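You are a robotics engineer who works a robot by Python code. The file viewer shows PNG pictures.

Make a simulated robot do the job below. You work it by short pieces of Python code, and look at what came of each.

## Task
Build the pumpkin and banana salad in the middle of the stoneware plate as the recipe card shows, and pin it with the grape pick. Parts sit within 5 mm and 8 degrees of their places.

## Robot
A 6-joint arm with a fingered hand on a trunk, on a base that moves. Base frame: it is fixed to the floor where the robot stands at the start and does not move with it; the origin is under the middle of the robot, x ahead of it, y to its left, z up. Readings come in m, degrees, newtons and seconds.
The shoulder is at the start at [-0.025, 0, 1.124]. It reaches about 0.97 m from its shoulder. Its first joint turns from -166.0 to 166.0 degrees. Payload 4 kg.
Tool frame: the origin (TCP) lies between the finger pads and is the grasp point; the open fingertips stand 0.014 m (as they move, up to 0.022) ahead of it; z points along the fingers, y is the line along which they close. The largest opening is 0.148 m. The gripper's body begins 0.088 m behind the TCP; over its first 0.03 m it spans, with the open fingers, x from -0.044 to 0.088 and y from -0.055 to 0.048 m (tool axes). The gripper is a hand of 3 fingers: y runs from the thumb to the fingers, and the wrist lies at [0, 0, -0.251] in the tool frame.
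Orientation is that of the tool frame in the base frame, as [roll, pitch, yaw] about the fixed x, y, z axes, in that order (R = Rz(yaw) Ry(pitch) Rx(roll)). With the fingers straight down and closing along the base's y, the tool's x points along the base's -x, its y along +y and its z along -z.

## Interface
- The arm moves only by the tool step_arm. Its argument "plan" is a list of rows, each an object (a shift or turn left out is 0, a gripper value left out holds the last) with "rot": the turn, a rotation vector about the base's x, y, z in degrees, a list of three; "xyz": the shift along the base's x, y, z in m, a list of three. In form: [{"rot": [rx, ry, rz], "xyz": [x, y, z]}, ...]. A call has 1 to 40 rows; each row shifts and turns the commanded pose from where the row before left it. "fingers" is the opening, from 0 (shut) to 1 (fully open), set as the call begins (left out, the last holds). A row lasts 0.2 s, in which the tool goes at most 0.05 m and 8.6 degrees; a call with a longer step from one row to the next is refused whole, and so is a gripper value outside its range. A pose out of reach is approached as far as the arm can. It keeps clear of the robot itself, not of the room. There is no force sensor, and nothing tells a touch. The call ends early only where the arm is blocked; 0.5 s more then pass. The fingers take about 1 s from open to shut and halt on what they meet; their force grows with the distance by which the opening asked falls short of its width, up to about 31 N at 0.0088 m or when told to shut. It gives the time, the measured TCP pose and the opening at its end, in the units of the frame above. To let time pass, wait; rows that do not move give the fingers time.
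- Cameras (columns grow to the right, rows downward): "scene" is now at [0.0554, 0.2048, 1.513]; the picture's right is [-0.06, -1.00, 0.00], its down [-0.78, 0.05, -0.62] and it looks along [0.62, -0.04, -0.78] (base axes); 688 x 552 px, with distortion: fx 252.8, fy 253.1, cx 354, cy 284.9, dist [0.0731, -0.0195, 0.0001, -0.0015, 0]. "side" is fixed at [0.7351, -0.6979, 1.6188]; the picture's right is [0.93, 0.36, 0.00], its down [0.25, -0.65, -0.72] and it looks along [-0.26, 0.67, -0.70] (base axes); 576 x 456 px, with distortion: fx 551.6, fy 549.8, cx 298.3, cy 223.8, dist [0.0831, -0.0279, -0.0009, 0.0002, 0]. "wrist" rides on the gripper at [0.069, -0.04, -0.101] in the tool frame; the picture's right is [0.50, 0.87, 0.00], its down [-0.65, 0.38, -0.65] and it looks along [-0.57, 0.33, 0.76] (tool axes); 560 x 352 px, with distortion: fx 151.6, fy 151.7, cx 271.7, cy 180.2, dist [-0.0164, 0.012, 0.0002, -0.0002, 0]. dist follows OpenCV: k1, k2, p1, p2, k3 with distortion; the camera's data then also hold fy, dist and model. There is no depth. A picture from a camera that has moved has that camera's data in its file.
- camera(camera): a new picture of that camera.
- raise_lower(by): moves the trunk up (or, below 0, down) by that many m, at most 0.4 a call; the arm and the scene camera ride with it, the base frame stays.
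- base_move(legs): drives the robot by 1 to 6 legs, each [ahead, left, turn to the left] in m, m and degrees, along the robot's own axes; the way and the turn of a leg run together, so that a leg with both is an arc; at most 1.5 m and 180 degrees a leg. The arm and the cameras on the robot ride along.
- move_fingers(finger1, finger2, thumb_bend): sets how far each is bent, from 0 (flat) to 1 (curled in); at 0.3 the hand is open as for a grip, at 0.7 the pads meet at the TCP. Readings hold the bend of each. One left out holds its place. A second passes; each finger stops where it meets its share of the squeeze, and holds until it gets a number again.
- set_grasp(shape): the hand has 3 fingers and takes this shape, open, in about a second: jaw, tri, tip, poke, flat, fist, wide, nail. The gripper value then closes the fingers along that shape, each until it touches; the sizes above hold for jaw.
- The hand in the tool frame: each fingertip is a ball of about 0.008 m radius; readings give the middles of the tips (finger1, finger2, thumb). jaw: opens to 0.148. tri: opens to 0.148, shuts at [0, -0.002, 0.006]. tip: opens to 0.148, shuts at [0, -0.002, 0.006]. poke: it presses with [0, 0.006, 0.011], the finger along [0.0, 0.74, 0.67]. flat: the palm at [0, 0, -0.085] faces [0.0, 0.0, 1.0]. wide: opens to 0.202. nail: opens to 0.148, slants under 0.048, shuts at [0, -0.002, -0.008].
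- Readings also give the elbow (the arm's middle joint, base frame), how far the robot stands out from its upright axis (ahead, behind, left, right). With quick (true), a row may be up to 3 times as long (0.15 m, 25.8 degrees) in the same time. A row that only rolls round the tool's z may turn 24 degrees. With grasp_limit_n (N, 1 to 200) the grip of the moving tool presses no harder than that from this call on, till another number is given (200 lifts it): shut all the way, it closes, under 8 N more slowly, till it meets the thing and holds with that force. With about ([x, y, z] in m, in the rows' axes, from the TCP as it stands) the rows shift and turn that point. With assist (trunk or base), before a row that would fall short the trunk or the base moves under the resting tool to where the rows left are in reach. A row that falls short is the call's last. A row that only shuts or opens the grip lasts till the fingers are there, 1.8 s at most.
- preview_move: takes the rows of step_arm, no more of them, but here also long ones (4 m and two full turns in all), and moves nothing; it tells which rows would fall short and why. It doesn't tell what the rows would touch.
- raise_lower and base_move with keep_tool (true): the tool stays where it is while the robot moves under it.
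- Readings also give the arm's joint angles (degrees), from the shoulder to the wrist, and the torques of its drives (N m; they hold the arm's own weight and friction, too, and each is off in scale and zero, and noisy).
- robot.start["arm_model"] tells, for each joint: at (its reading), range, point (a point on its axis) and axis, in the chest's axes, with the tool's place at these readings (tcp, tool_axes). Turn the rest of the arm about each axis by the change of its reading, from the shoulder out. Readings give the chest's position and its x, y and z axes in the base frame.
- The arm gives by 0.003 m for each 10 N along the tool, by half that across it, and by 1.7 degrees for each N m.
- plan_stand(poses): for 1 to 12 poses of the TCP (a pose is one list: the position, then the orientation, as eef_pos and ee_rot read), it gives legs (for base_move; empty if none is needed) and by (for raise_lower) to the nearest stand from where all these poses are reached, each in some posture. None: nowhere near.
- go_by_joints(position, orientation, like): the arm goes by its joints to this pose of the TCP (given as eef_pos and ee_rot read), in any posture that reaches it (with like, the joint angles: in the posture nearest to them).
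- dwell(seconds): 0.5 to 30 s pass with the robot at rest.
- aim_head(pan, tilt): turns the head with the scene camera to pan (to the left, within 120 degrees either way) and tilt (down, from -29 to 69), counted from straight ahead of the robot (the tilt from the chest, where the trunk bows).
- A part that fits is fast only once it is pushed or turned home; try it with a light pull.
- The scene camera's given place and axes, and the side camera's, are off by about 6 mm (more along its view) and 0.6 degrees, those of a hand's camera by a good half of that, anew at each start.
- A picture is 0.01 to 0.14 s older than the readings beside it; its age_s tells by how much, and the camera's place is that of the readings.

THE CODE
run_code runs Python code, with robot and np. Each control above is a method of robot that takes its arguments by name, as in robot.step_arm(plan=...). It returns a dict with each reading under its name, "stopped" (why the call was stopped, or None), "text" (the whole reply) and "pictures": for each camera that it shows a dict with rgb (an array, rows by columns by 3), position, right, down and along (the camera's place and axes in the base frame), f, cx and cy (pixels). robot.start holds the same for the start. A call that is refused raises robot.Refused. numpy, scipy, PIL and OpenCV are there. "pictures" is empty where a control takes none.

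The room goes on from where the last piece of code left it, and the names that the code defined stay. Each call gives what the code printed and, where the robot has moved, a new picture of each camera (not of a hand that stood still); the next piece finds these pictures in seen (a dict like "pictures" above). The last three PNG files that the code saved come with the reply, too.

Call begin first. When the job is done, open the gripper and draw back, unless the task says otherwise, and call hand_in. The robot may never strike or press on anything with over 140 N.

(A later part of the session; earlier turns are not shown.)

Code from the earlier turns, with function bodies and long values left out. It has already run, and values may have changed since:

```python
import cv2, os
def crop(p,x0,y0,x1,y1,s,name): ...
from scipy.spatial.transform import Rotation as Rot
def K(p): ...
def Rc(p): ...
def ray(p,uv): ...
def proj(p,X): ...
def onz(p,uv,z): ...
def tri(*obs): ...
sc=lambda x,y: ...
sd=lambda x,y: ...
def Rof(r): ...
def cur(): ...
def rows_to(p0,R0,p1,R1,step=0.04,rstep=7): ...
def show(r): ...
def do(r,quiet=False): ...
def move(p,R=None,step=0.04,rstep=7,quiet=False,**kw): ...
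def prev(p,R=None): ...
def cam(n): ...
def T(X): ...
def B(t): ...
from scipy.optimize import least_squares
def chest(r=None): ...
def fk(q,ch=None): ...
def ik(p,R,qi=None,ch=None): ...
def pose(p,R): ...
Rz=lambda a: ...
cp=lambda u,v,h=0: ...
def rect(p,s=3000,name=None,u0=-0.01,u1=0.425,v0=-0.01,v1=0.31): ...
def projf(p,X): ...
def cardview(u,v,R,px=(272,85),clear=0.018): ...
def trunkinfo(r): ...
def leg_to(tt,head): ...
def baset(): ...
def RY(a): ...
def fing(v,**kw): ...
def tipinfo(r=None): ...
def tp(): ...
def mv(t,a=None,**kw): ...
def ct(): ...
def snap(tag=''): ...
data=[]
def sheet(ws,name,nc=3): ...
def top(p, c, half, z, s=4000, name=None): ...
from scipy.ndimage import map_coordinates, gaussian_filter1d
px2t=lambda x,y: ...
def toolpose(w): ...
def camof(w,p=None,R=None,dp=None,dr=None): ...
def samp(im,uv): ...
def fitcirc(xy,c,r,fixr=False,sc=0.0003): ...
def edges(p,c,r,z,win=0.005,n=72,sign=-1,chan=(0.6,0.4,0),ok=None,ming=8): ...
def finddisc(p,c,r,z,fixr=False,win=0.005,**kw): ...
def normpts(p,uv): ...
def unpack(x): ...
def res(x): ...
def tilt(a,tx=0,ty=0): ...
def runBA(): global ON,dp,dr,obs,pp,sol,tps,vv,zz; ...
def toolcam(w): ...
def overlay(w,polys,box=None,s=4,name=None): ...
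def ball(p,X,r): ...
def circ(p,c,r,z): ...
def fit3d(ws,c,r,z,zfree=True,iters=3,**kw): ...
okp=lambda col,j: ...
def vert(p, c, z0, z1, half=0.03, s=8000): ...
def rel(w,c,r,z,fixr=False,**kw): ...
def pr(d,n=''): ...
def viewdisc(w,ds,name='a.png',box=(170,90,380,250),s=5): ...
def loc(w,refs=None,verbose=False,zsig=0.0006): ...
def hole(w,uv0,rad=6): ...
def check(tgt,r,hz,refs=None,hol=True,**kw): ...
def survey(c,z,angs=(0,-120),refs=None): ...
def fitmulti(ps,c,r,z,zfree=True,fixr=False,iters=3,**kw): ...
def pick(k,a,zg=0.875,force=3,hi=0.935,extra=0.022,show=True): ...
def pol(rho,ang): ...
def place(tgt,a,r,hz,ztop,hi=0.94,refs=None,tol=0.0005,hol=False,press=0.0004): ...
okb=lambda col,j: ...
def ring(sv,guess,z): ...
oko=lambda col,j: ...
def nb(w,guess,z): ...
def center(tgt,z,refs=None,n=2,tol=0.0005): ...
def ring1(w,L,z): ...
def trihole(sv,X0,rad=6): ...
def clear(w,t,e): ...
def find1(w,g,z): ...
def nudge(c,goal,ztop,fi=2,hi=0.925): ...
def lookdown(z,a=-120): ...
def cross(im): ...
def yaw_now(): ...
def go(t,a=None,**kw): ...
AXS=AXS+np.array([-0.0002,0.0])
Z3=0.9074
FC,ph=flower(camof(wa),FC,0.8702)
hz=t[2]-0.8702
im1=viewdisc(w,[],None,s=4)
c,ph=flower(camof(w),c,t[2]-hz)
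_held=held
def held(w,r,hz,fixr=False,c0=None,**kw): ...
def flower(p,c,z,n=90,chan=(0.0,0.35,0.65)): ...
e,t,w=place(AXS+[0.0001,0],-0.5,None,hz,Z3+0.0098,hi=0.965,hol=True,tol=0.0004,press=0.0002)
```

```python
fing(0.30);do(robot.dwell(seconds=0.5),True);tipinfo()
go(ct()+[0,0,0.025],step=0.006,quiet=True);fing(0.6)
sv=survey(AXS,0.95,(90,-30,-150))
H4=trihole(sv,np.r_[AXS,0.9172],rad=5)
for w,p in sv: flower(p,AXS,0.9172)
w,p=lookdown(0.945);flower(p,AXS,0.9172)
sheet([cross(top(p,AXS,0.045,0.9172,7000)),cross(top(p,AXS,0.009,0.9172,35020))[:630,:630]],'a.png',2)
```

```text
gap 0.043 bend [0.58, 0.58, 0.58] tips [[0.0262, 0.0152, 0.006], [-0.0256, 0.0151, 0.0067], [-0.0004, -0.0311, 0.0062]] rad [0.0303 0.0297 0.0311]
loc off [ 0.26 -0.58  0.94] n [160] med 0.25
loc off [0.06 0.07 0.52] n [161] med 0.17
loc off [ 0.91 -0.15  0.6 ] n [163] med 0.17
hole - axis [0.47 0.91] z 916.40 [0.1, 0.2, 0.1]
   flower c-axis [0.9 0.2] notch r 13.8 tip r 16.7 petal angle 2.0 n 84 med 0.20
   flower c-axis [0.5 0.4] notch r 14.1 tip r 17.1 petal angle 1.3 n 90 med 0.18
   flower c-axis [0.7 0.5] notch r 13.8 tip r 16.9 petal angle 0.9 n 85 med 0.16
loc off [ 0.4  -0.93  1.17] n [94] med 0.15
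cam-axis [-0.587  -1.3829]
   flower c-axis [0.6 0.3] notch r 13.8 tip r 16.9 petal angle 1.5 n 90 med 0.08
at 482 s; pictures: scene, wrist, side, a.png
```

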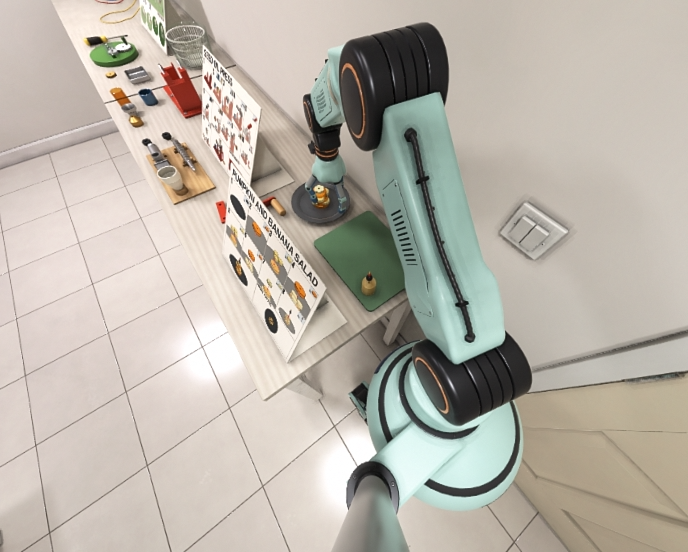

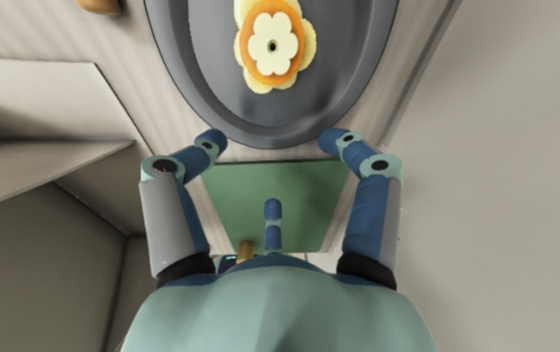

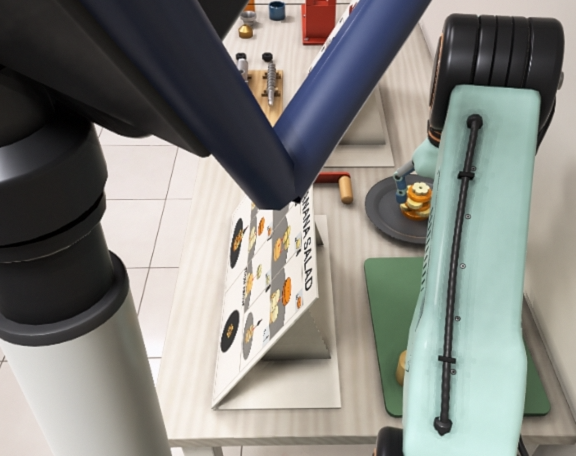

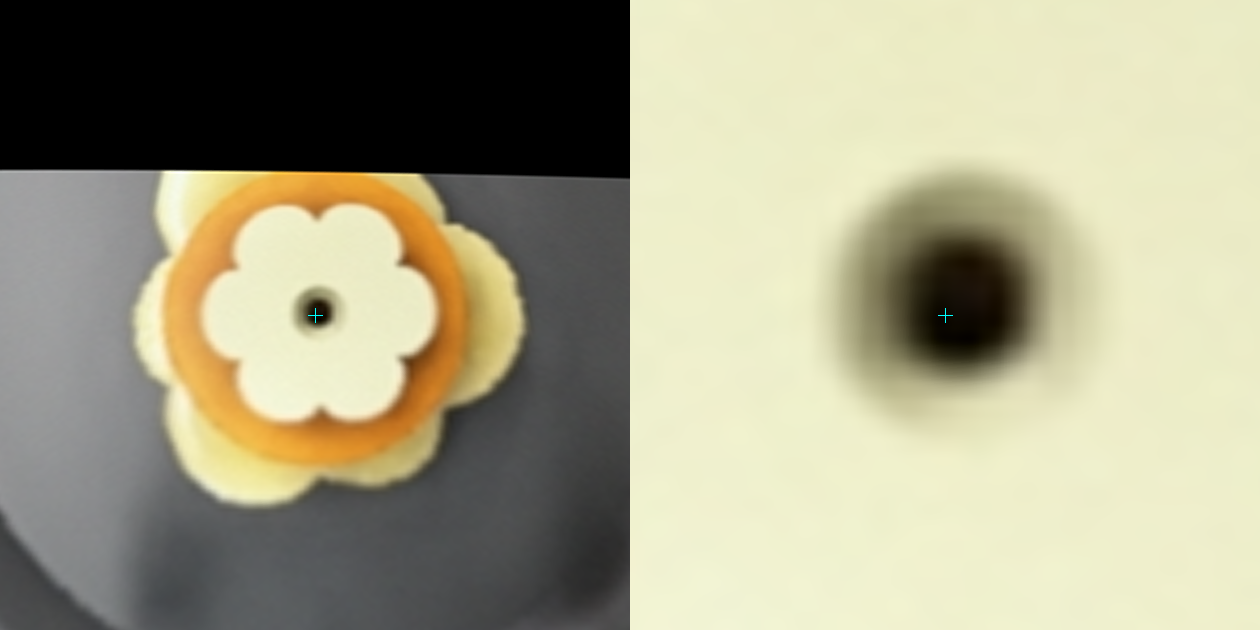

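```python
FH=AXS+np.array([0.0006,0.00035]);ZF=0.9172
held=_held
go(np.r_[ct()[:2],1.0],quiet=True);go([0.62,-0.40,1.01],-90,quiet=True,fingers=0.6)
go([0.5895,-0.475,1.01],quiet=True);go([0.5895,-0.475,0.96],step=0.015)
pv=[]
for a in (-90,-30,30,90):
    go([0.5895,-0.475,0.96],a);pv.append(snap('pick'))
GP=np.array([0.5895,-0.475,0.935])
sheet([vert(camof(w),GP,0.885,0.975,half=0.022,s=10000) for w in pv],'a.png',4)
```

```text
t 487.0 cmd [ 0.5895 -0.475   0.96  ] err mm [-1.6 -0.2  0.1] deg [ 0.2  0.2 -0.9] q [10.6, 5.1, 0.0, 143.0, 3.2, 25.7, 77.5] gap 0.0889
t 487.3 cmd [ 0.5895 -0.475   0.96  ] err mm [-1.5  0.1  0. ] deg [ 0.2  0.2 -0.9] q [10.6, 5.1, 0.0, 143.0, 3.2, 25.6, 77.5] gap 0.0889
t 489.6 cmd [ 0.5895 -0.475   0.96  ] err mm [-1.7 -0.2  0.1] deg [ 0.01  0.22 -0.4 ] q [10.6, 5.1, 0.0, 143.0, 3.1, 25.7, 17.1] gap 0.0889
t 491.7 cmd [ 0.5895 -0.475   0.96  ] err mm [-1.7 -0.3  0.1] deg [-0.06  0.31 -0.6 ] q [10.6, 5.2, 0.0, 142.9, 3.2, 25.9, -42.7] gap 0.0889
t 493.8 cmd [ 0.5895 -0.475   0.96  ] err mm [-1.5  0.3  0.2] deg [-0.3  0.1 -0.4] q [10.5, 5.3, 0.0, 142.6, 2.8, 26.2, -102.6] gap 0.0889
at 494 s; pictures: scene, wrist, side, a.png
```

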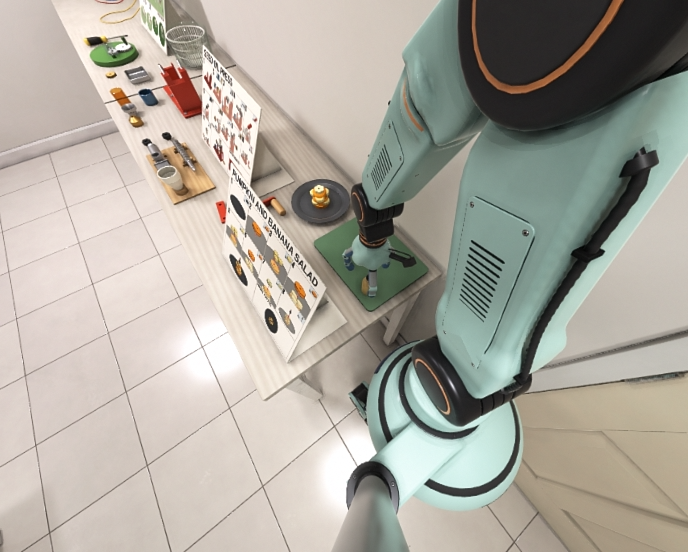

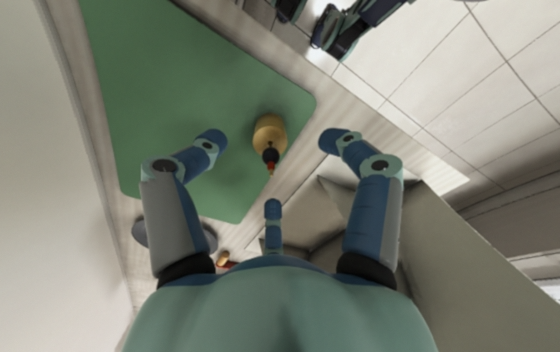

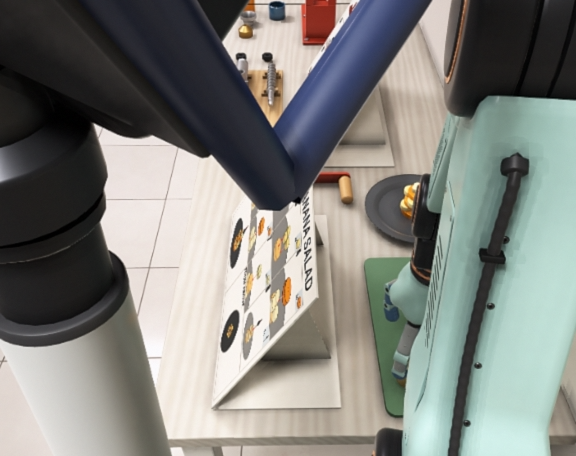

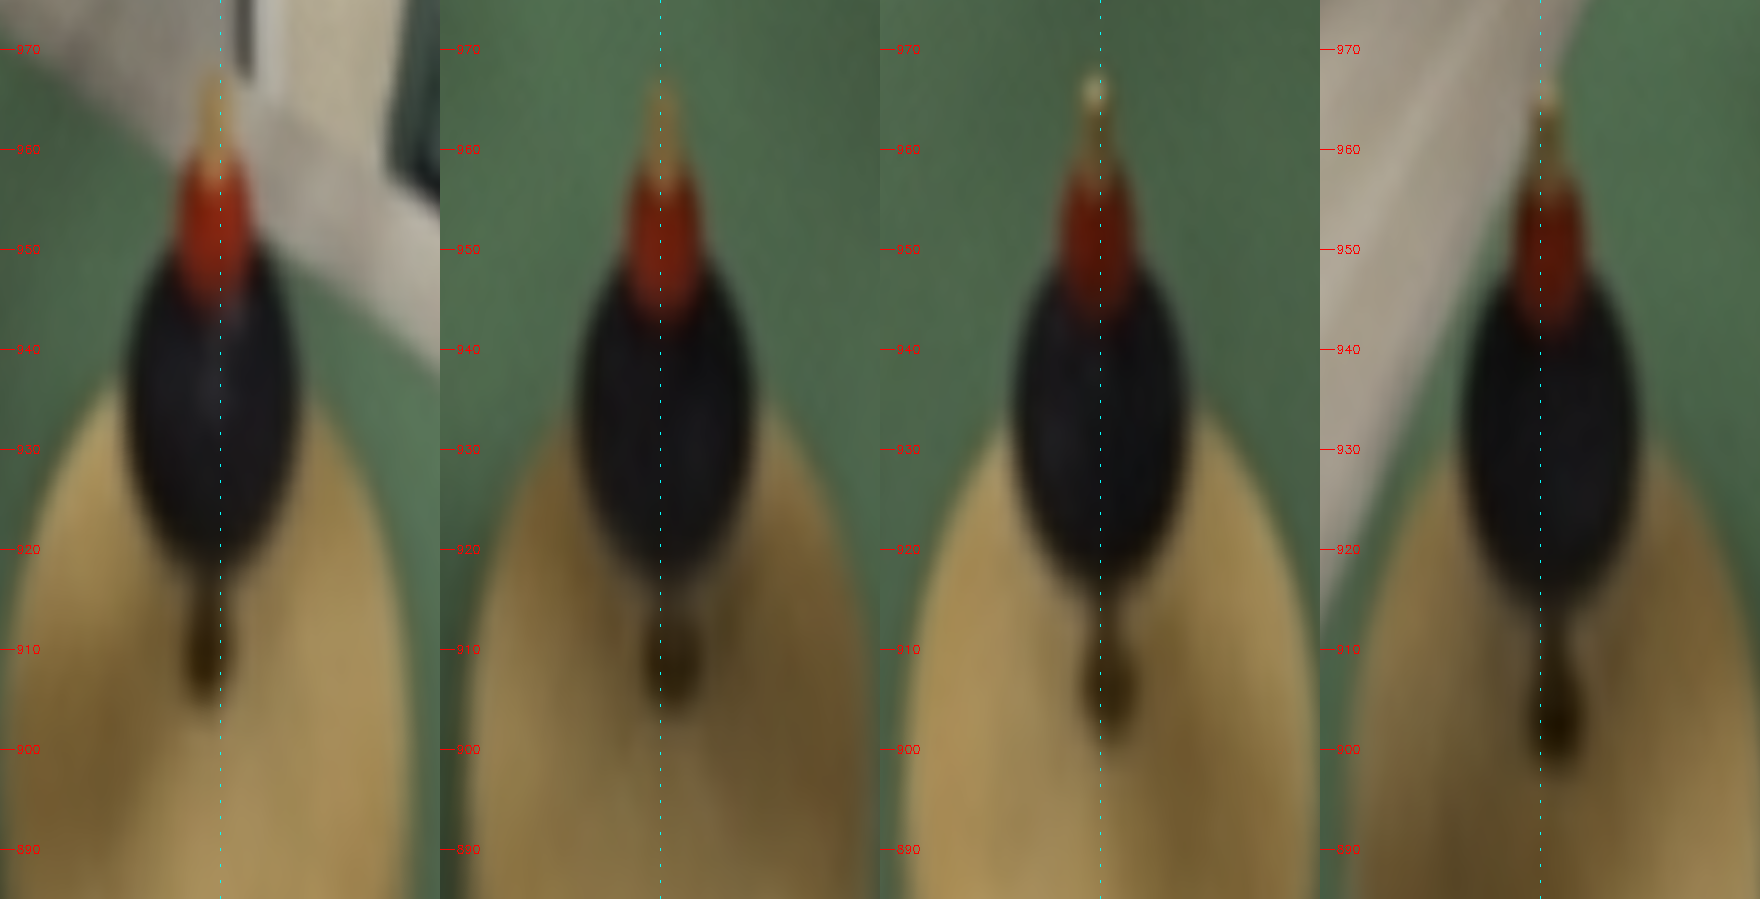

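```python
def grape(p,X0,r=0.009):
    """direction to the grape's centre from its outline"""
    o=np.array(p['position']);X=B(X0)
    for it in range(3):
        d=X-o;L=np.linalg.norm(d);d/=L;a_=np.cross(d,[0,0,1.]);a_/=np.linalg.norm(a_);b_=np.cross(d,a_)
        pts=[]
        for th in np.radians(np.arange(0,360,6)):
            rr=np.arange(r-0.003,r+0.003,0.0001);P_=X+rr[:,None]*(a_*np.cos(th)+b_*np.sin(th))
            col=samp(p['rgb'],projf(p,P_));g=gaussian_filter1d(col[:,1],3,order=1,mode='nearest');j=np.argmax(g)
            if 3<j<len(rr)-4 and g[j]>1 and col[0,0]<60 and not (col[-1,2]>col[-1,0]+10): pts.append(rr[j]*np.array([np.cos(th),np.sin(th)]))
        c,r2,res_=fitcirc(np.array(pts),[0,0],r);X=X+a_*c[0]+b_*c[1]
    return proj(p,X),r2,len(pts)
ob=[]
for w in pv+[data[11],data[3]]:
    p=camof(w);uv,r2,n=grape(p,[0.590,-0.4752,0.934]);ob.append((p,uv));print(uv,r2,n)
X,e=tri(*ob);GP=T(X);print(GP,e)
go([0.5895,-0.475,0.96],60,quiet=True);fing(0.22)
go([GP[0]+0.0015,GP[1],GP[2]+0.006],step=0.005)
w=snap();p=camof(w);uv,r2,n=grape(p,GP);t=T(toolpose(w)[0]);print('grape-tool',(T(onz(p,uv,GP[2]))-t)*1000,r2,n);tipinfo()
viewdisc(w,[]);
```

```text
[274.656  157.5687] 0.009018168294963456 51
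[273.0274 158.9651] 0.009035298450954427 52
[270.68   158.3598] 0.009045096061087872 55
[270.3945 156.0334] 0.009076300492136423 54
[484.7873 122.7478] 0.009619492654239082 56
[164.966   90.4413] 0.009075072389805561 50
[ 0.5904 -0.4754  0.9349] [0.2, 0.5, 0.9, 0.4, 1.2, 1.1]
t 498.2 cmd [ 0.5919 -0.4754  0.9409] err mm [-1.8  0.3 -1.4] deg [-0.21  0.24 -0.7 ] q [10.9, 8.7, 0.0, 143.3, 3.7, 22.1, -73.7] gap 0.0324
grape-tool [ 0.9129 -0.3778 -5.0993] 0.009105232646387093 54
gap 0.0324 bend [0.62, 0.61, 0.61] tips [[0.0201, 0.0124, 0.0066], [-0.0205, 0.0128, 0.0066], [0.0004, -0.0242, 0.0056]] rad [0.0236 0.0242 0.0242]
at 498 s; pictures: scene, wrist, side, a.png
```

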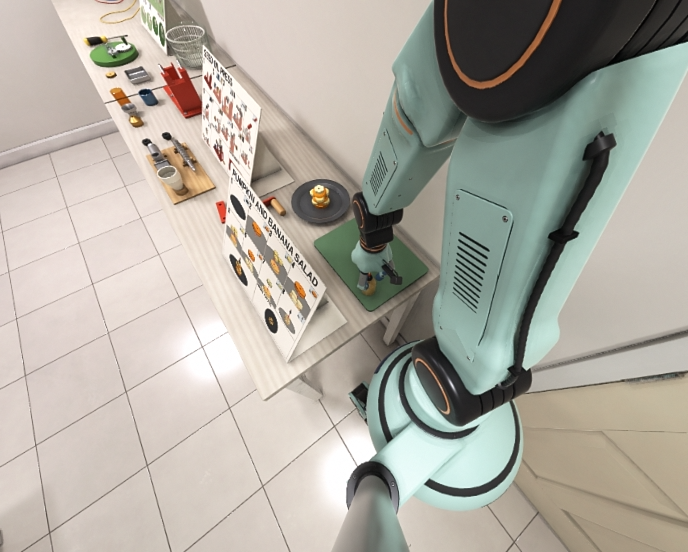

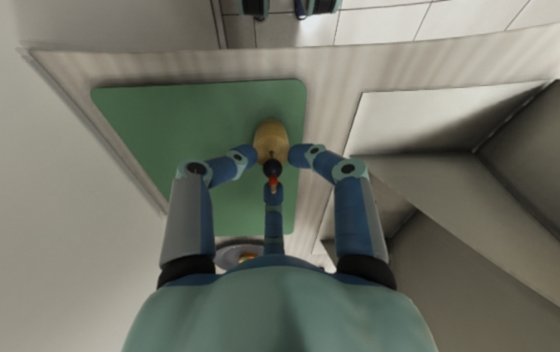

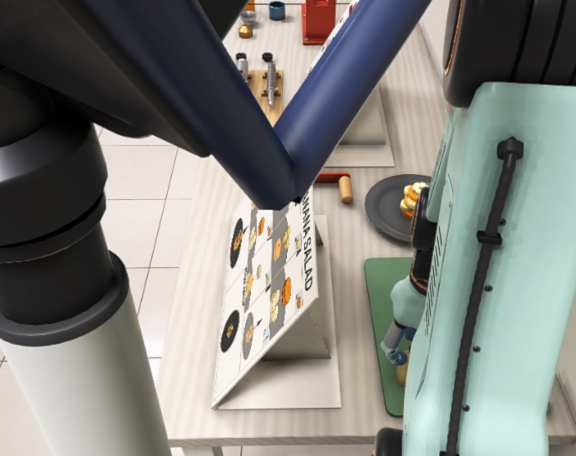

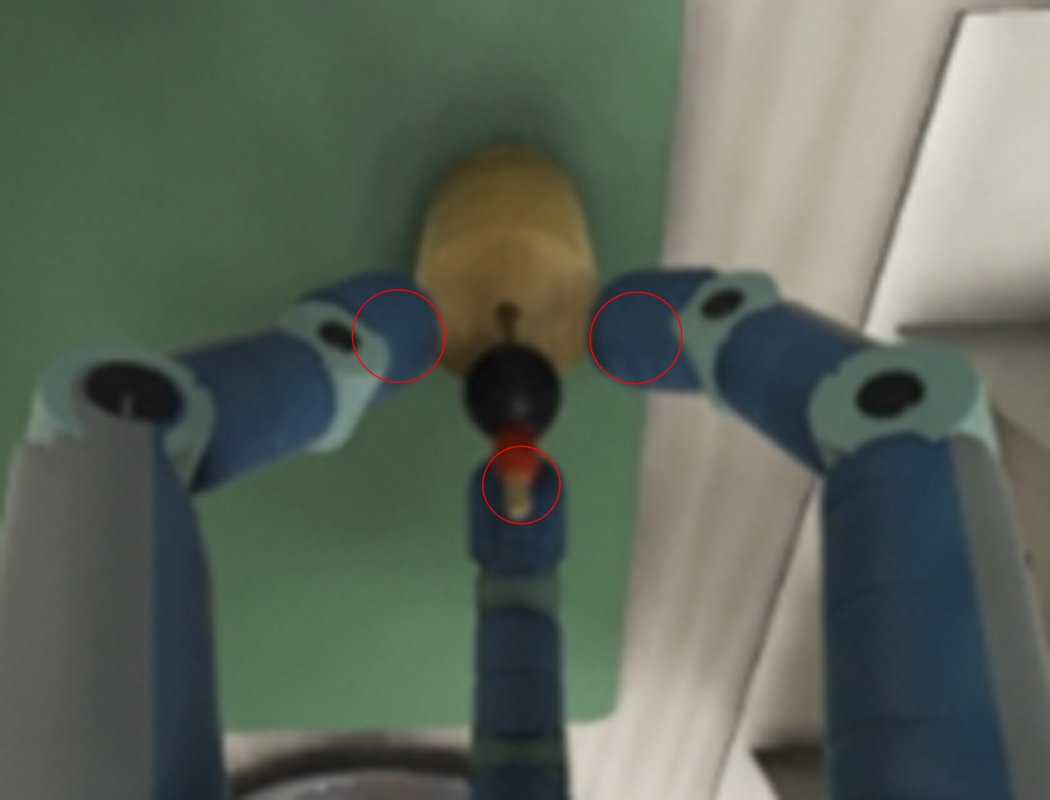

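```python
go(ct()+[0.0008,-0.0003,0.0006],quiet=True)
ims=[]
def gstat(tag=''):
    w=snap();p=camof(w);t=T(toolpose(w)[0]);uv,r2,n=grape(p,np.r_[t[:2],t[2]-0.0057]);print(tag,'grape px',uv,'tool',t*1000,'r',round(r2*1000,2),n);tipinfo();return w
w=gstat('open')
fing(0.15,grasp_limit_n=3);do(robot.dwell(seconds=0.5),True);w=gstat('near');ims.append(viewdisc(w,[],None,(220,110,330,210),6))
fing(0.0,grasp_limit_n=3);do(robot.dwell(seconds=1.5),True);w=gstat('shut');ims.append(viewdisc(w,[],None,(220,110,330,210),6))
sheet(ims,'a.png',2)
```

```text
open grape px [272.8251 169.1555] tool [ 590.9129 -477.0036  940.824 ] r 9.12 54
gap 0.0324 bend [0.62, 0.61, 0.61] tips [[0.0201, 0.0124, 0.0066], [-0.0205, 0.0128, 0.0066], [0.0004, -0.0242, 0.0056]] rad [0.0236 0.0242 0.0242]
near grape px [272.2338 167.8558] tool [ 590.9432 -476.9569  940.8742] r 9.1 43
gap 0.0211 bend [0.64, 0.64, 0.64] tips [[0.016, 0.0088, 0.0057], [-0.0177, 0.0099, 0.0056], [-0.0004, -0.0188, 0.0063]] rad [0.0183 0.0203 0.0188]
shut grape px [273.2921 168.5854] tool [ 590.9399 -476.9571  940.8741] r 9.17 24
gap 0.0152 bend [0.66, 0.66, 0.66] tips [[0.0141, 0.0077, 0.0061], [-0.0131, 0.0079, 0.0061], [0.0003, -0.0147, 0.0057]] rad [0.0161 0.0153 0.0147]
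at 502 s; pictures: scene, wrist, side, a.png
```

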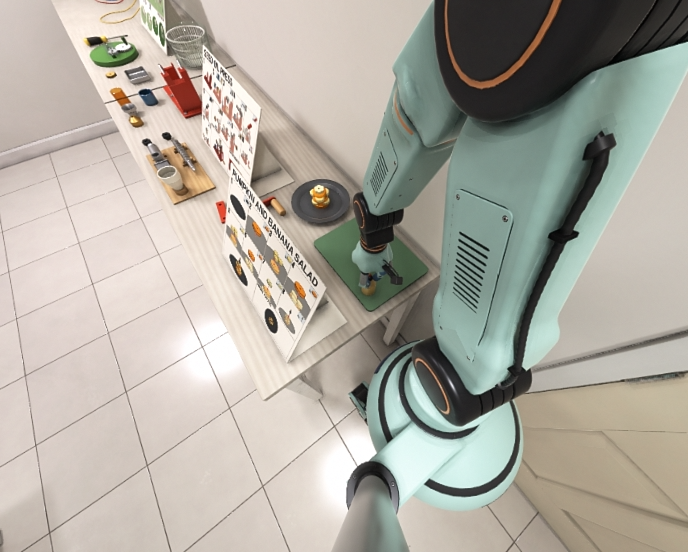

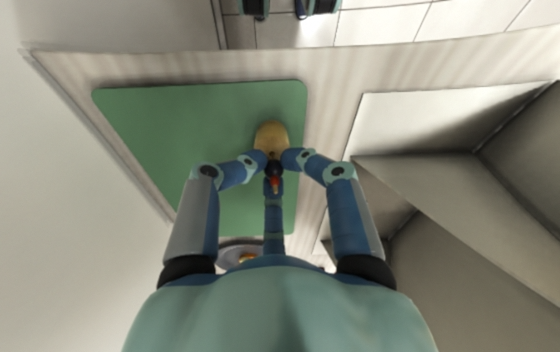

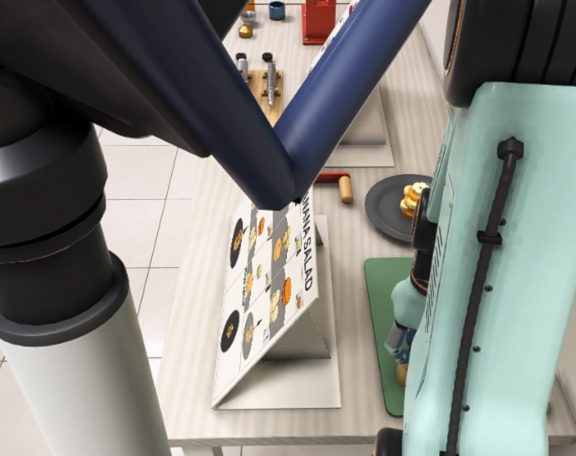

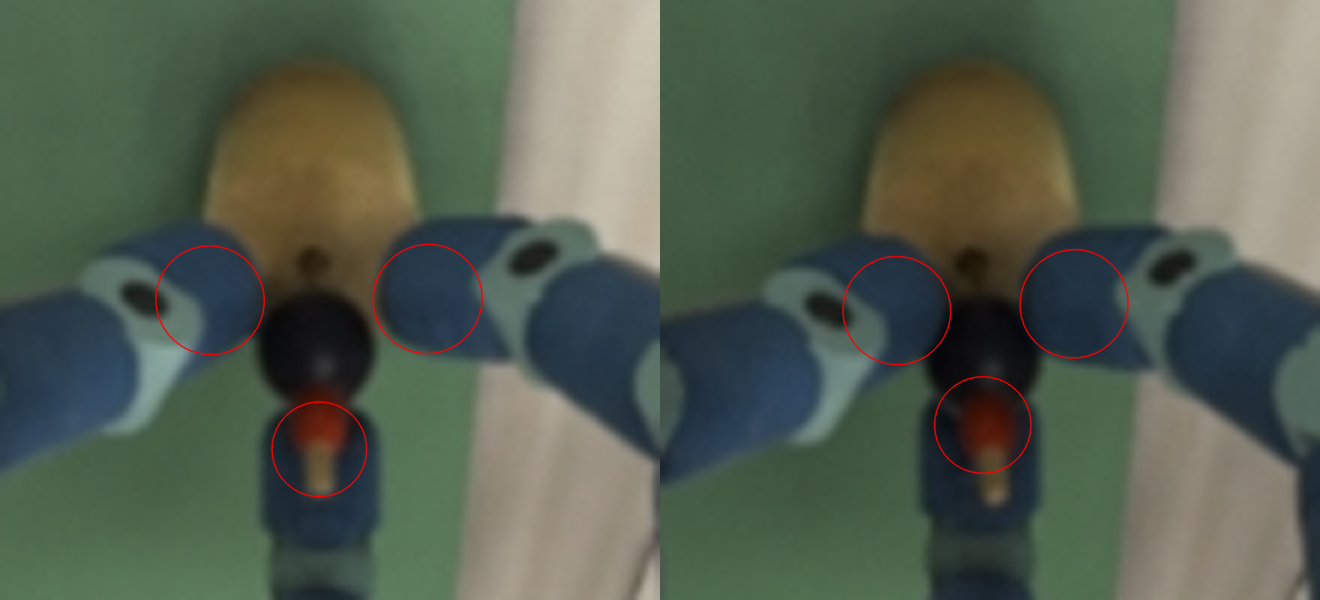

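```python
ims=[];lift=[]
for dz in (0.008,0.015,0.015,0.025):
    go(ct()+[0,0,dz],step=0.004,quiet=True);w=gstat();lift.append(w);ims.append(overlay(w,[],(235,85,315,205),5))
sheet(ims,'a.png',4)
```

```text
grape px [273.3159 168.5499] tool [ 590.5219 -476.5136  947.7018] r 9.2 26
gap 0.0152 bend [0.66, 0.66, 0.66] tips [[0.0141, 0.0077, 0.0061], [-0.0131, 0.0079, 0.0061], [0.0003, -0.0147, 0.0057]] rad [0.0161 0.0153 0.0147]
 grape px [273.3753 168.4604] tool [ 590.2237 -476.6738  964.2999] r 9.26 25
gap 0.0152 bend [0.66, 0.66, 0.66] tips [[0.0141, 0.0077, 0.0061], [-0.0131, 0.0079, 0.0061], [0.0003, -0.0147, 0.0057]] rad [0.0161 0.0153 0.0147]
 grape px [273.3544 168.5411] tool [ 591.3512 -476.0515  978.4648] r 9.25 24
gap 0.0152 bend [0.66, 0.66, 0.66] tips [[0.0141, 0.0077, 0.0061], [-0.0131, 0.0079, 0.0061], [0.0003, -0.0147, 0.0057]] rad [0.0161 0.0153 0.0147]
 grape px [273.2573 168.4563] tool [ 590.5815 -477.5155 1004.3523] r 9.24 24
gap 0.0153 bend [0.66, 0.66, 0.66] tips [[0.0141, 0.0077, 0.0061], [-0.0131, 0.0079, 0.0061], [0.0003, -0.0147, 0.0057]] rad [0.0161 0.0153 0.0147]
at 507 s; pictures: scene, wrist, side, a.png
```

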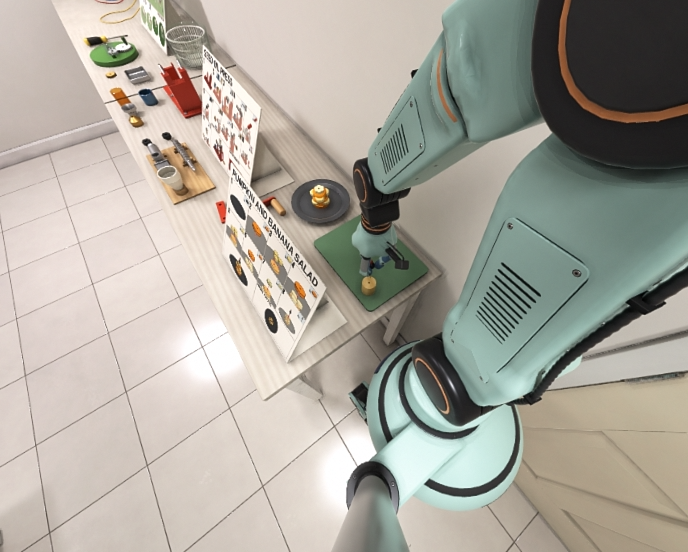

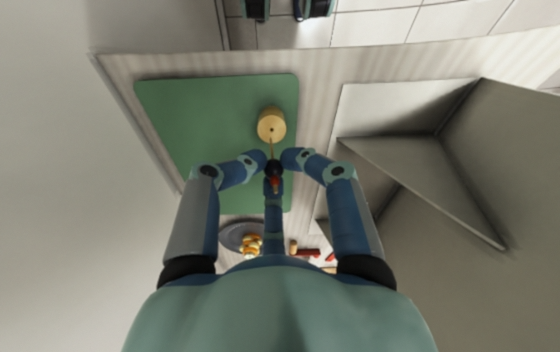

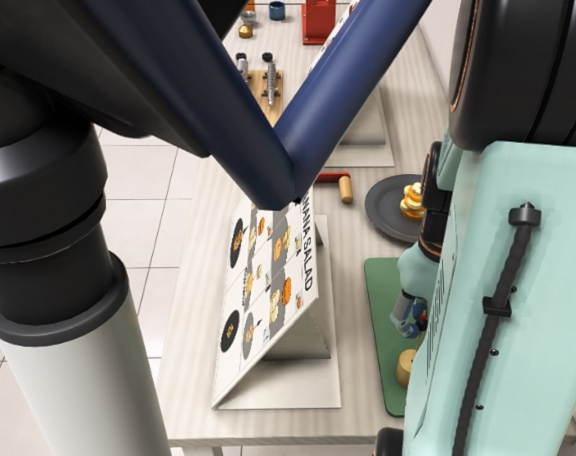

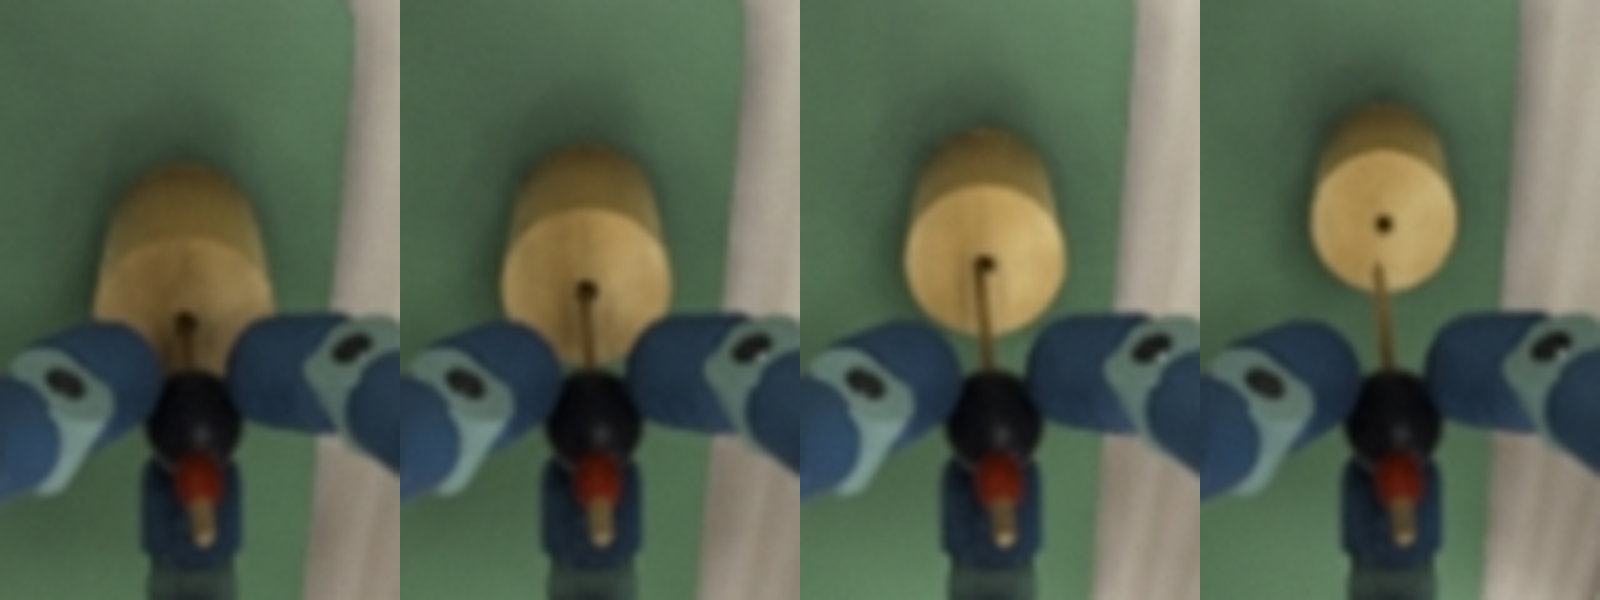

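```python
go([0.59,-0.44,1.06],60,step=0.025,quiet=True);go([0.57,-0.42,1.2],60,step=0.03,quiet=True);go([0.54,-0.41,1.23],60,step=0.02)
tv=[]
for a in (110,55,0,-60,-120):
    go(ct(),a,quiet=True);w=snap('held');tv.append((w,cam('side'),cam('scene')))
def around(p,X,h,s):
    u,v=np.round(proj(p,X)).astype(int);im=np.pad(p['rgb'],((100,100),(100,100),(0,0)))
    return cv2.resize(im[v+100-h:v+100+h,u+100-h//2-5:u+100+h//2+5],None,fx=s,fy=s,interpolation=cv2.INTER_CUBIC)
X=B([0.54,-0.41,1.2])
sheet([around(d,X,50,6) for w,d,s in tv],'a.png',5);sheet([around(s,X,36,8) for w,d,s in tv],'b.png',5)
sheet([overlay(w,[],(250,120,300,200),7) for w,d,s in tv],'c.png',5)
```

```text
t 510.8 cmd [ 0.54 -0.41  1.23] err mm [-1.2 -1.4  0.6] deg [-0.17  0.1  -0.6 ] q [0.6, -10.5, 0.0, 107.2, 0.2, 77.2, -60.0] gap 0.0158
at 521 s; pictures: scene, wrist, side, a.png, b.png, c.png
```

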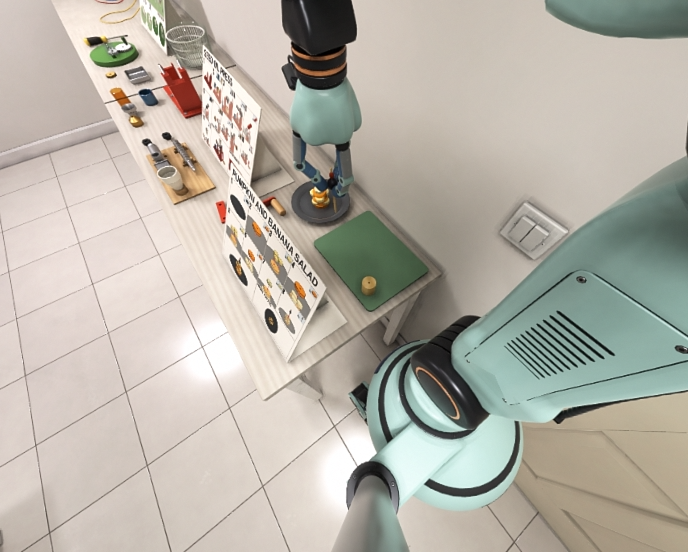

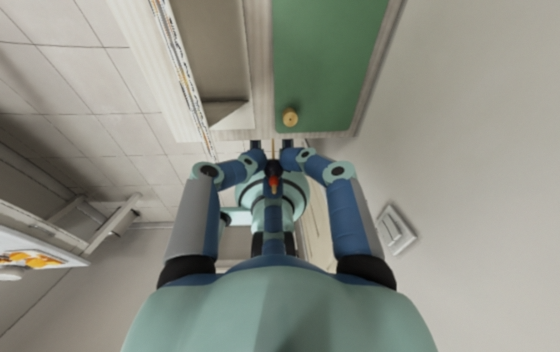

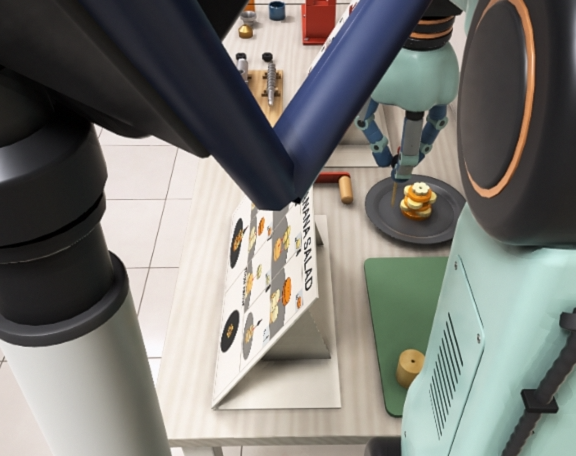

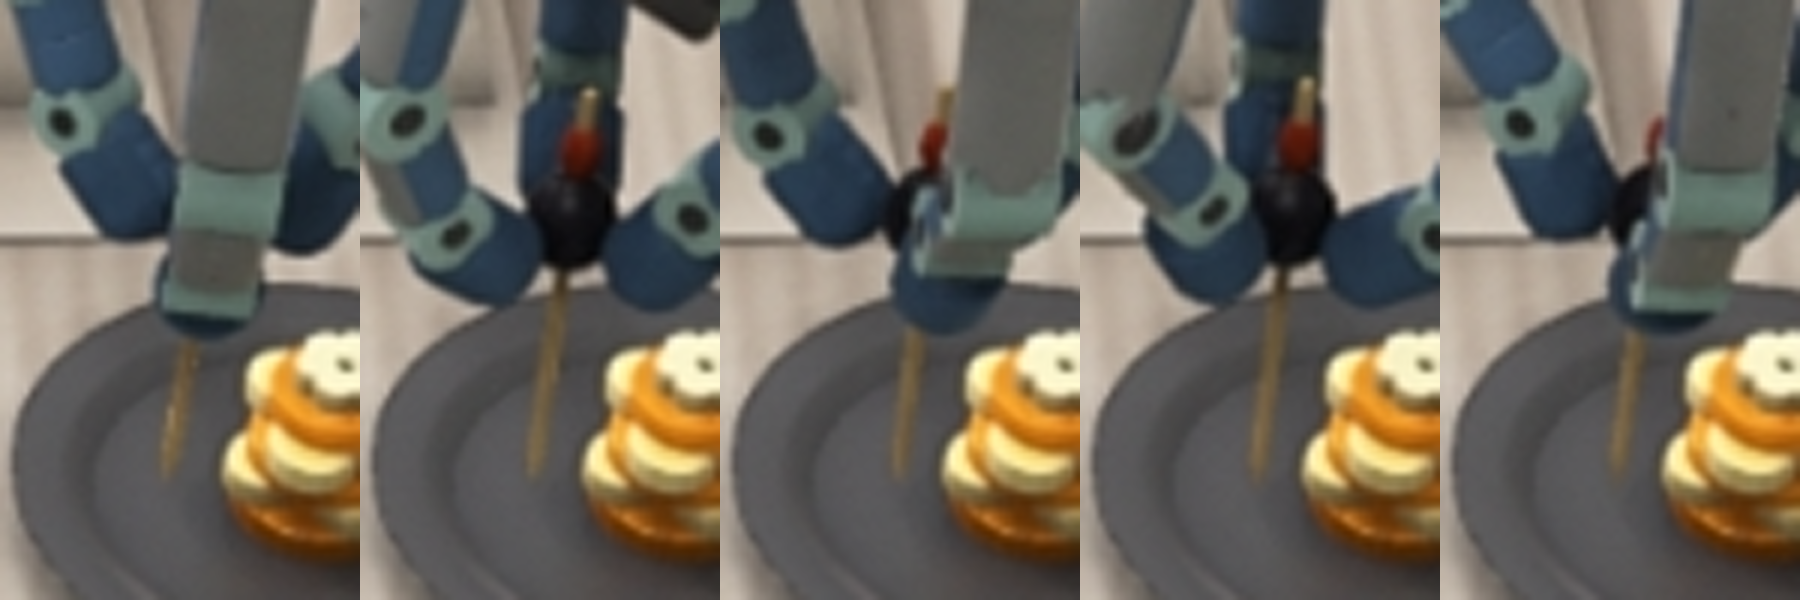

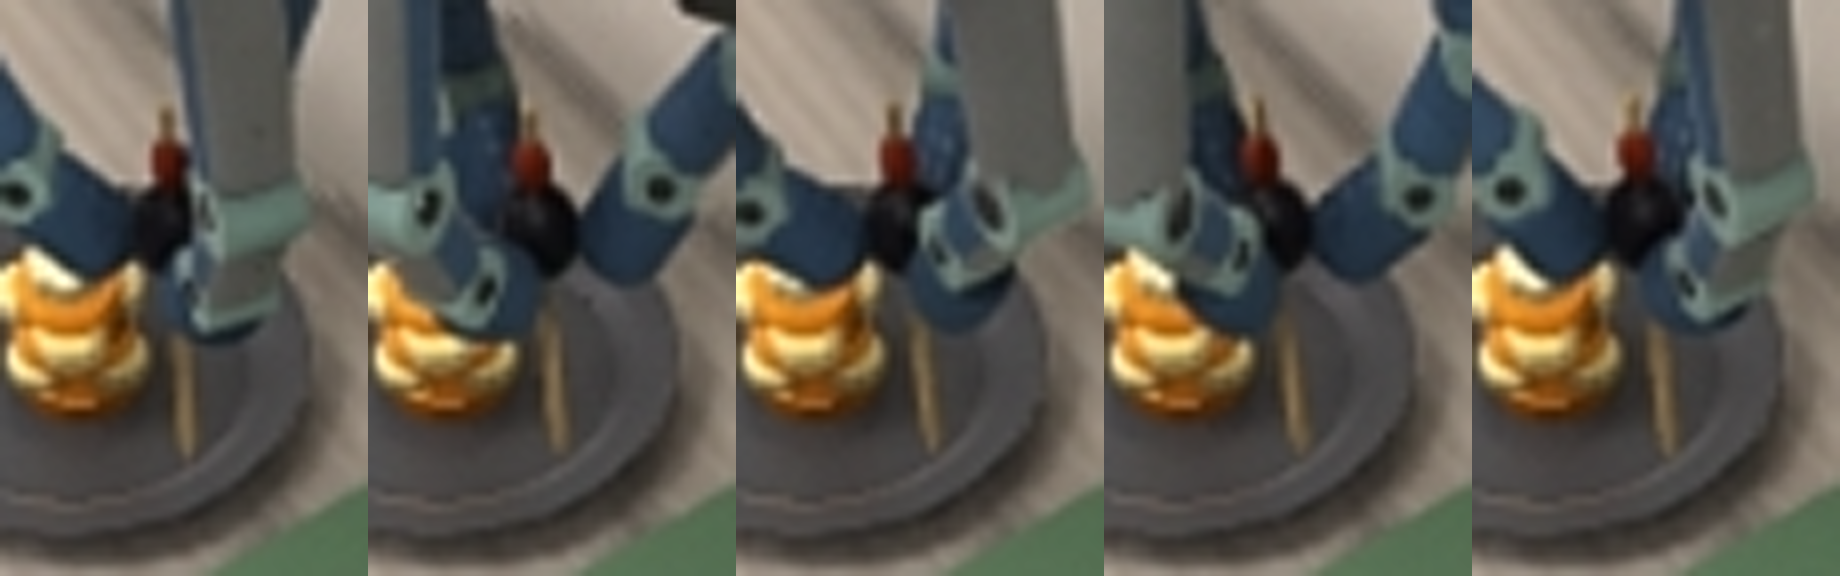

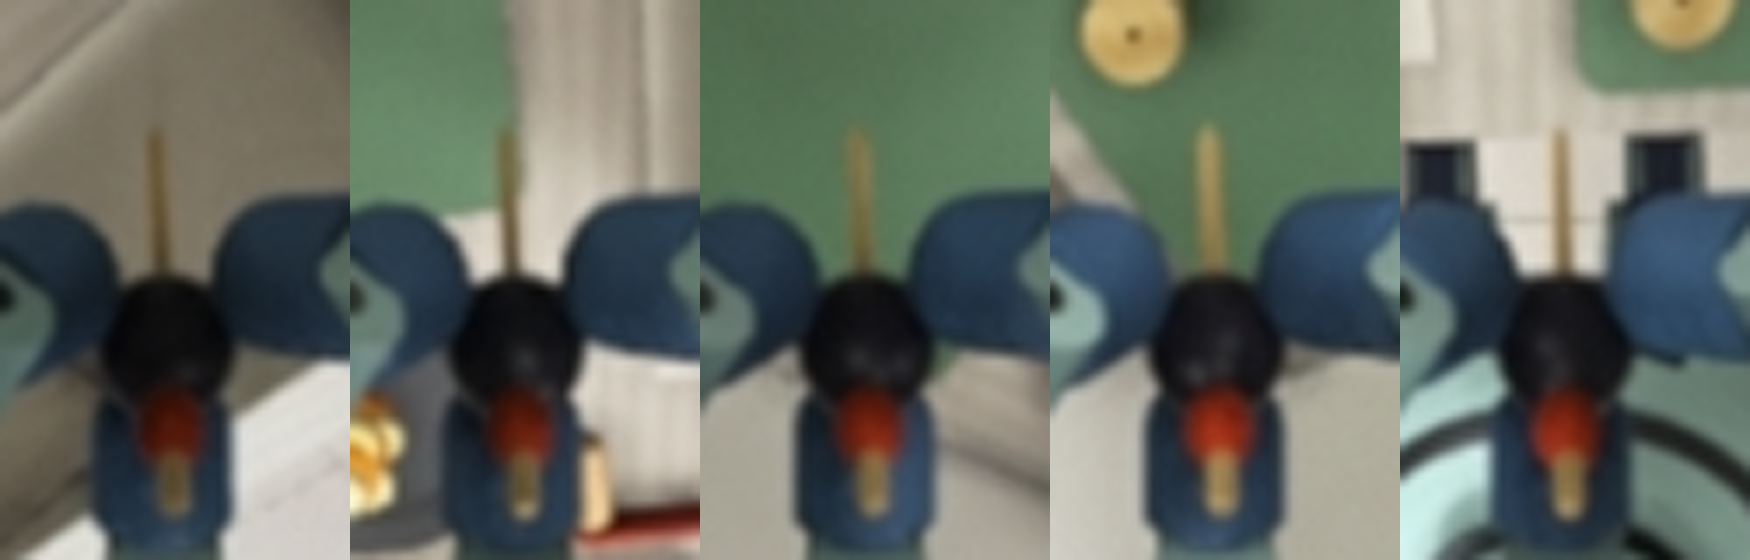

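```python
def blob(p,uv0,feat,rad,frac=0.5):
    im=feat(p['rgb'].astype(float));uv=np.array(uv0,float)
    for it in range(4):
        g=np.arange(-rad,rad+.01,0.25);X,Y=np.meshgrid(uv[0]+g,uv[1]+g);v=map_coordinates(im,[Y,X],order=3)
        wt=np.clip(v-frac*v.max(),0,None)*(np.hypot(X-uv[0],Y-uv[1])<=rad);uv=np.array([(wt*X).sum(),(wt*Y).sum()])/wt.sum()
    return uv
red=lambda im: im[...,0]-im[...,1]*1.25
tan=lambda im: im[...,0]-im[...,2]
def rowc(p,u0,v,half=3.5):
    g=np.arange(-half,half+.01,0.25);im=tan(p['rgb'].astype(float));u=u0
    for it in range(2):
        s=map_coordinates(im,[np.full_like(g,v),u+g],order=3);bg=np.interp(g,[g[0],g[-1]],[s[:3].mean(),s[-3:].mean()]);s=s-bg
        wt=np.clip(s-0.3*s.max(),0,None);u=u+(wt*g).sum()/max(wt.sum(),1e-6)
    return u,s.max(),np.clip(s,0,None).sum()*0.25
def endrow(p,ufun,v0,v1):
    vs=np.arange(v0,v1,0.25*np.sign(v1-v0));im=tan(p['rgb'].astype(float));g=np.arange(-3.5,3.6,0.25);A=[]
    for v in vs:
        s=map_coordinates(im,[np.full_like(g,v),ufun(v)+g],order=3);bg=np.interp(g,[g[0],g[-1]],[s[:3].mean(),s[-3:].mean()]);A.append((s-bg)[8:-8].mean())
    A=np.array(A);ref=np.median(A[:10]);j=np.argmax(A<0.5*ref)
    return vs[j-1]+(vs[j]-vs[j-1])*(A[j-1]-0.5*ref)/(A[j-1]-A[j])
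def wfeat(w):
    pts=np.array([(rowc(w,272.5,v)[0],v) for v in range(142,157)]);k=np.polyfit(pts[:,1],pts[:,0],1)
    be=blob(w,(274,181),red,6);tp_=np.array([(rowc(w,274.5,v,5)[0],v) for v in (187,188,189,190)])
    vt=endrow(w,lambda v:np.polyval(k,v),145,130);vtop=endrow(w,lambda v:tp_[:,0].mean(),188,200)
    return dict(shaft=pts,berry=be,stub=tp_,tip=np.array([np.polyval(k,vt),vt]),top=np.array([tp_[:,0].mean(),vtop]))
WF=[wfeat(w) for w,d,s in tv]
for f in WF: print('tip',f['tip'],'berry',f['berry'],'top',f['top'])
u0,v0=np.round(proj(tv[0][1],X)).astype(int);so=lambda x,y:np.array([u0-30+(x%360+.5)/6-.5,v0-50+(y+.5)/6-.5])
u1,v1=np.round(proj(tv[0][2],X)).astype(int);co=lambda x,y:np.array([u1-23+(x%368+.5)/8-.5,v1-36+(y+.5)/8-.5])
SF=[];CF=[]
for i,(w,d,s) in enumerate(tv):
    a_,b_=so(192,345),so(174,450);r0=int(so(0,345 if i in(0,2,4) else 305)[1])+1
    pts=np.array([(rowc(d,np.interp(v,[a_[1],b_[1]],[a_[0],b_[0]]),v)[0],v) for v in range(r0,int(b_[1]))]);k=np.polyfit(pts[:,1],pts[:,0],1)
    vt=endrow(d,lambda v:np.polyval(k,v),b_[1]-4,b_[1]+10)
    f=dict(shaft=pts,tip=np.array([np.polyval(k,vt),vt]))
    if i in(1,3): f['berry']=blob(d,so(580,150),red,5)
    SF.append(f)
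    a_,b_=co(183,345),co(190,430)
    pts=np.array([(rowc(s,np.interp(v,[a_[1],b_[1]],[a_[0],b_[0]]),v,2.5)[0],v) for v in range(int(a_[1])+1,int(b_[1]))])
    CF.append(dict(shaft=pts,berry=blob(s,co(163,158),red,4)))
    print(i,'side slope',k[0],'tip',f['tip'],'scene berry',CF[-1]['berry'])
TC=toolcam(tv[0][0])
def linres(p,A,Bp,pts):
    a,b=projf(p,np.array([A,Bp]));n=np.array([-(b-a)[1],(b-a)[0]]);n/=np.linalg.norm(n);return (pts-a)@n
def bias(p,x):
    o=dict(p);C=Rc(p)@Rot.from_rotvec(np.radians(x[3:])).as_matrix().T;o['right'],o['down'],o['along']=C;o['position']=p['position']+x[:3]/1000;return o
def fres(x):
    g=x[:3]/1000;Lt,Lb,Lp=x[3:6]/1000;out=[]
    for i,(w,d,s) in enumerate(tv):
        dd=np.r_[np.radians(x[18+2*i:20+2*i]),1];dd/=np.linalg.norm(dd);f=WF[i]
        out+=[linres(TC,g,g+dd*Lt,f['shaft'])/0.3,(projf(TC,np.array([g+dd*Lt,g-dd*Lb,g-dd*Lp,g]))-[f['tip'],f['berry'],f['top'],[273.3,168.5]]).ravel()/[.2,.4,.15,.2,.2,.3,.3,.3]]
        p_,R_=toolpose(w);p_=p_+x[28+3*i:31+3*i]/1000;G=p_+R_.apply(g);D_=R_.apply(dd)
        for cm,F in((bias(d,x[6:12]),SF[i]),(bias(s,x[12:18]),CF[i])):
            out.append(linres(cm,G,G+D_*Lt,F['shaft'])/0.15)
            if 'berry' in F: out.append((projf(cm,np.array([G-D_*Lb]))[0]-F['berry'])/0.2)
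            if 'tip' in F: out.append((projf(cm,np.array([G+D_*Lt]))[0]-F['tip'])/0.5)
    out+=[x[6:18]/np.array([8,8,8,.6,.6,.6]*2),(x[2:3]-5.9)/0.5,(x[4:6]-[17,32])/1.0,np.diff(x[18:28].reshape(5,2),axis=0).ravel()/0.5,x[28:]/0.4]
    return np.concatenate(out)
s_=least_squares(fres,np.r_[0,0,6,64,17,32,np.zeros(12+10+15)],loss='soft_l1');x=s_.x;sd_=np.sqrt(np.diag(np.linalg.inv(s_.jac.T@s_.jac)))
print('g',x[:3],'L tip,berry,top',x[3:6],sd_[:6]);print(x[6:18]);print(x[18:28].reshape(5,2),sd_[18:28],np.sqrt(np.mean(s_.fun**2)))
```

```text
tip [271.718 138.597] berry [274.2981 180.8655] top [274.4481 193.3092]
tip [271.6842 138.6292] berry [274.4642 181.0635] top [274.488  193.8442]
tip [272.1661 138.2541] berry [274.0493 180.7244] top [274.2743 193.1258]
tip [272.0721 138.1015] berry [273.6498 180.6329] top [274.0119 193.117 ]
tip [272.2409 138.3046] berry [272.7097 181.0127] top [273.5816 193.5958]
0 side slope -0.18112352687539085 tip [390.2993 205.2544] scene berry [331.2966 175.79  ]
1 side slope -0.15215131403446824 tip [391.2345 205.4422] scene berry [330.895  175.8632]
2 side slope -0.12819577707433094 tip [392.1579 205.6558] scene berry [330.5227 175.4985]
3 side slope -0.12989937567528823 tip [391.8643 205.7123] scene berry [329.9754 175.0482]
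4 side slope -0.15457709765823988 tip [391.7127 205.2877] scene berry [330.863  174.4845]
code68:45: RuntimeWarning: invalid value encountered in divide
  a,b=projf(p,np.array([A,Bp]));n=np.array([-(b-a)[1],(b-a)[0]]);n/=np.linalg.norm(n);return (pts-a)@n
g [-0.2535  0.3338  5.6358] L tip,berry,top [66.5642 17.9778 32.8697] [0.1948 0.1207 0.337  0.6926 0.2531 0.2817]
[-2.3677 -0.4282  1.8812  0.0585  0.0678  0.1432  2.2402  2.782   2.5787
  0.1785  0.1593 -0.1058]
[[-1.8563 -0.0372]
 [-1.6834  0.0117]
 [-1.6071  0.4165]
 [-1.6181  0.5156]
 [-1.3847  0.4586]] [0.2037 0.1448 0.2578 0.1652 0.205  0.1664 0.1733 0.1226 0.2722 0.1736] 0.646997638614943
at 521 s; pictures: none, as the robot has not moved
```

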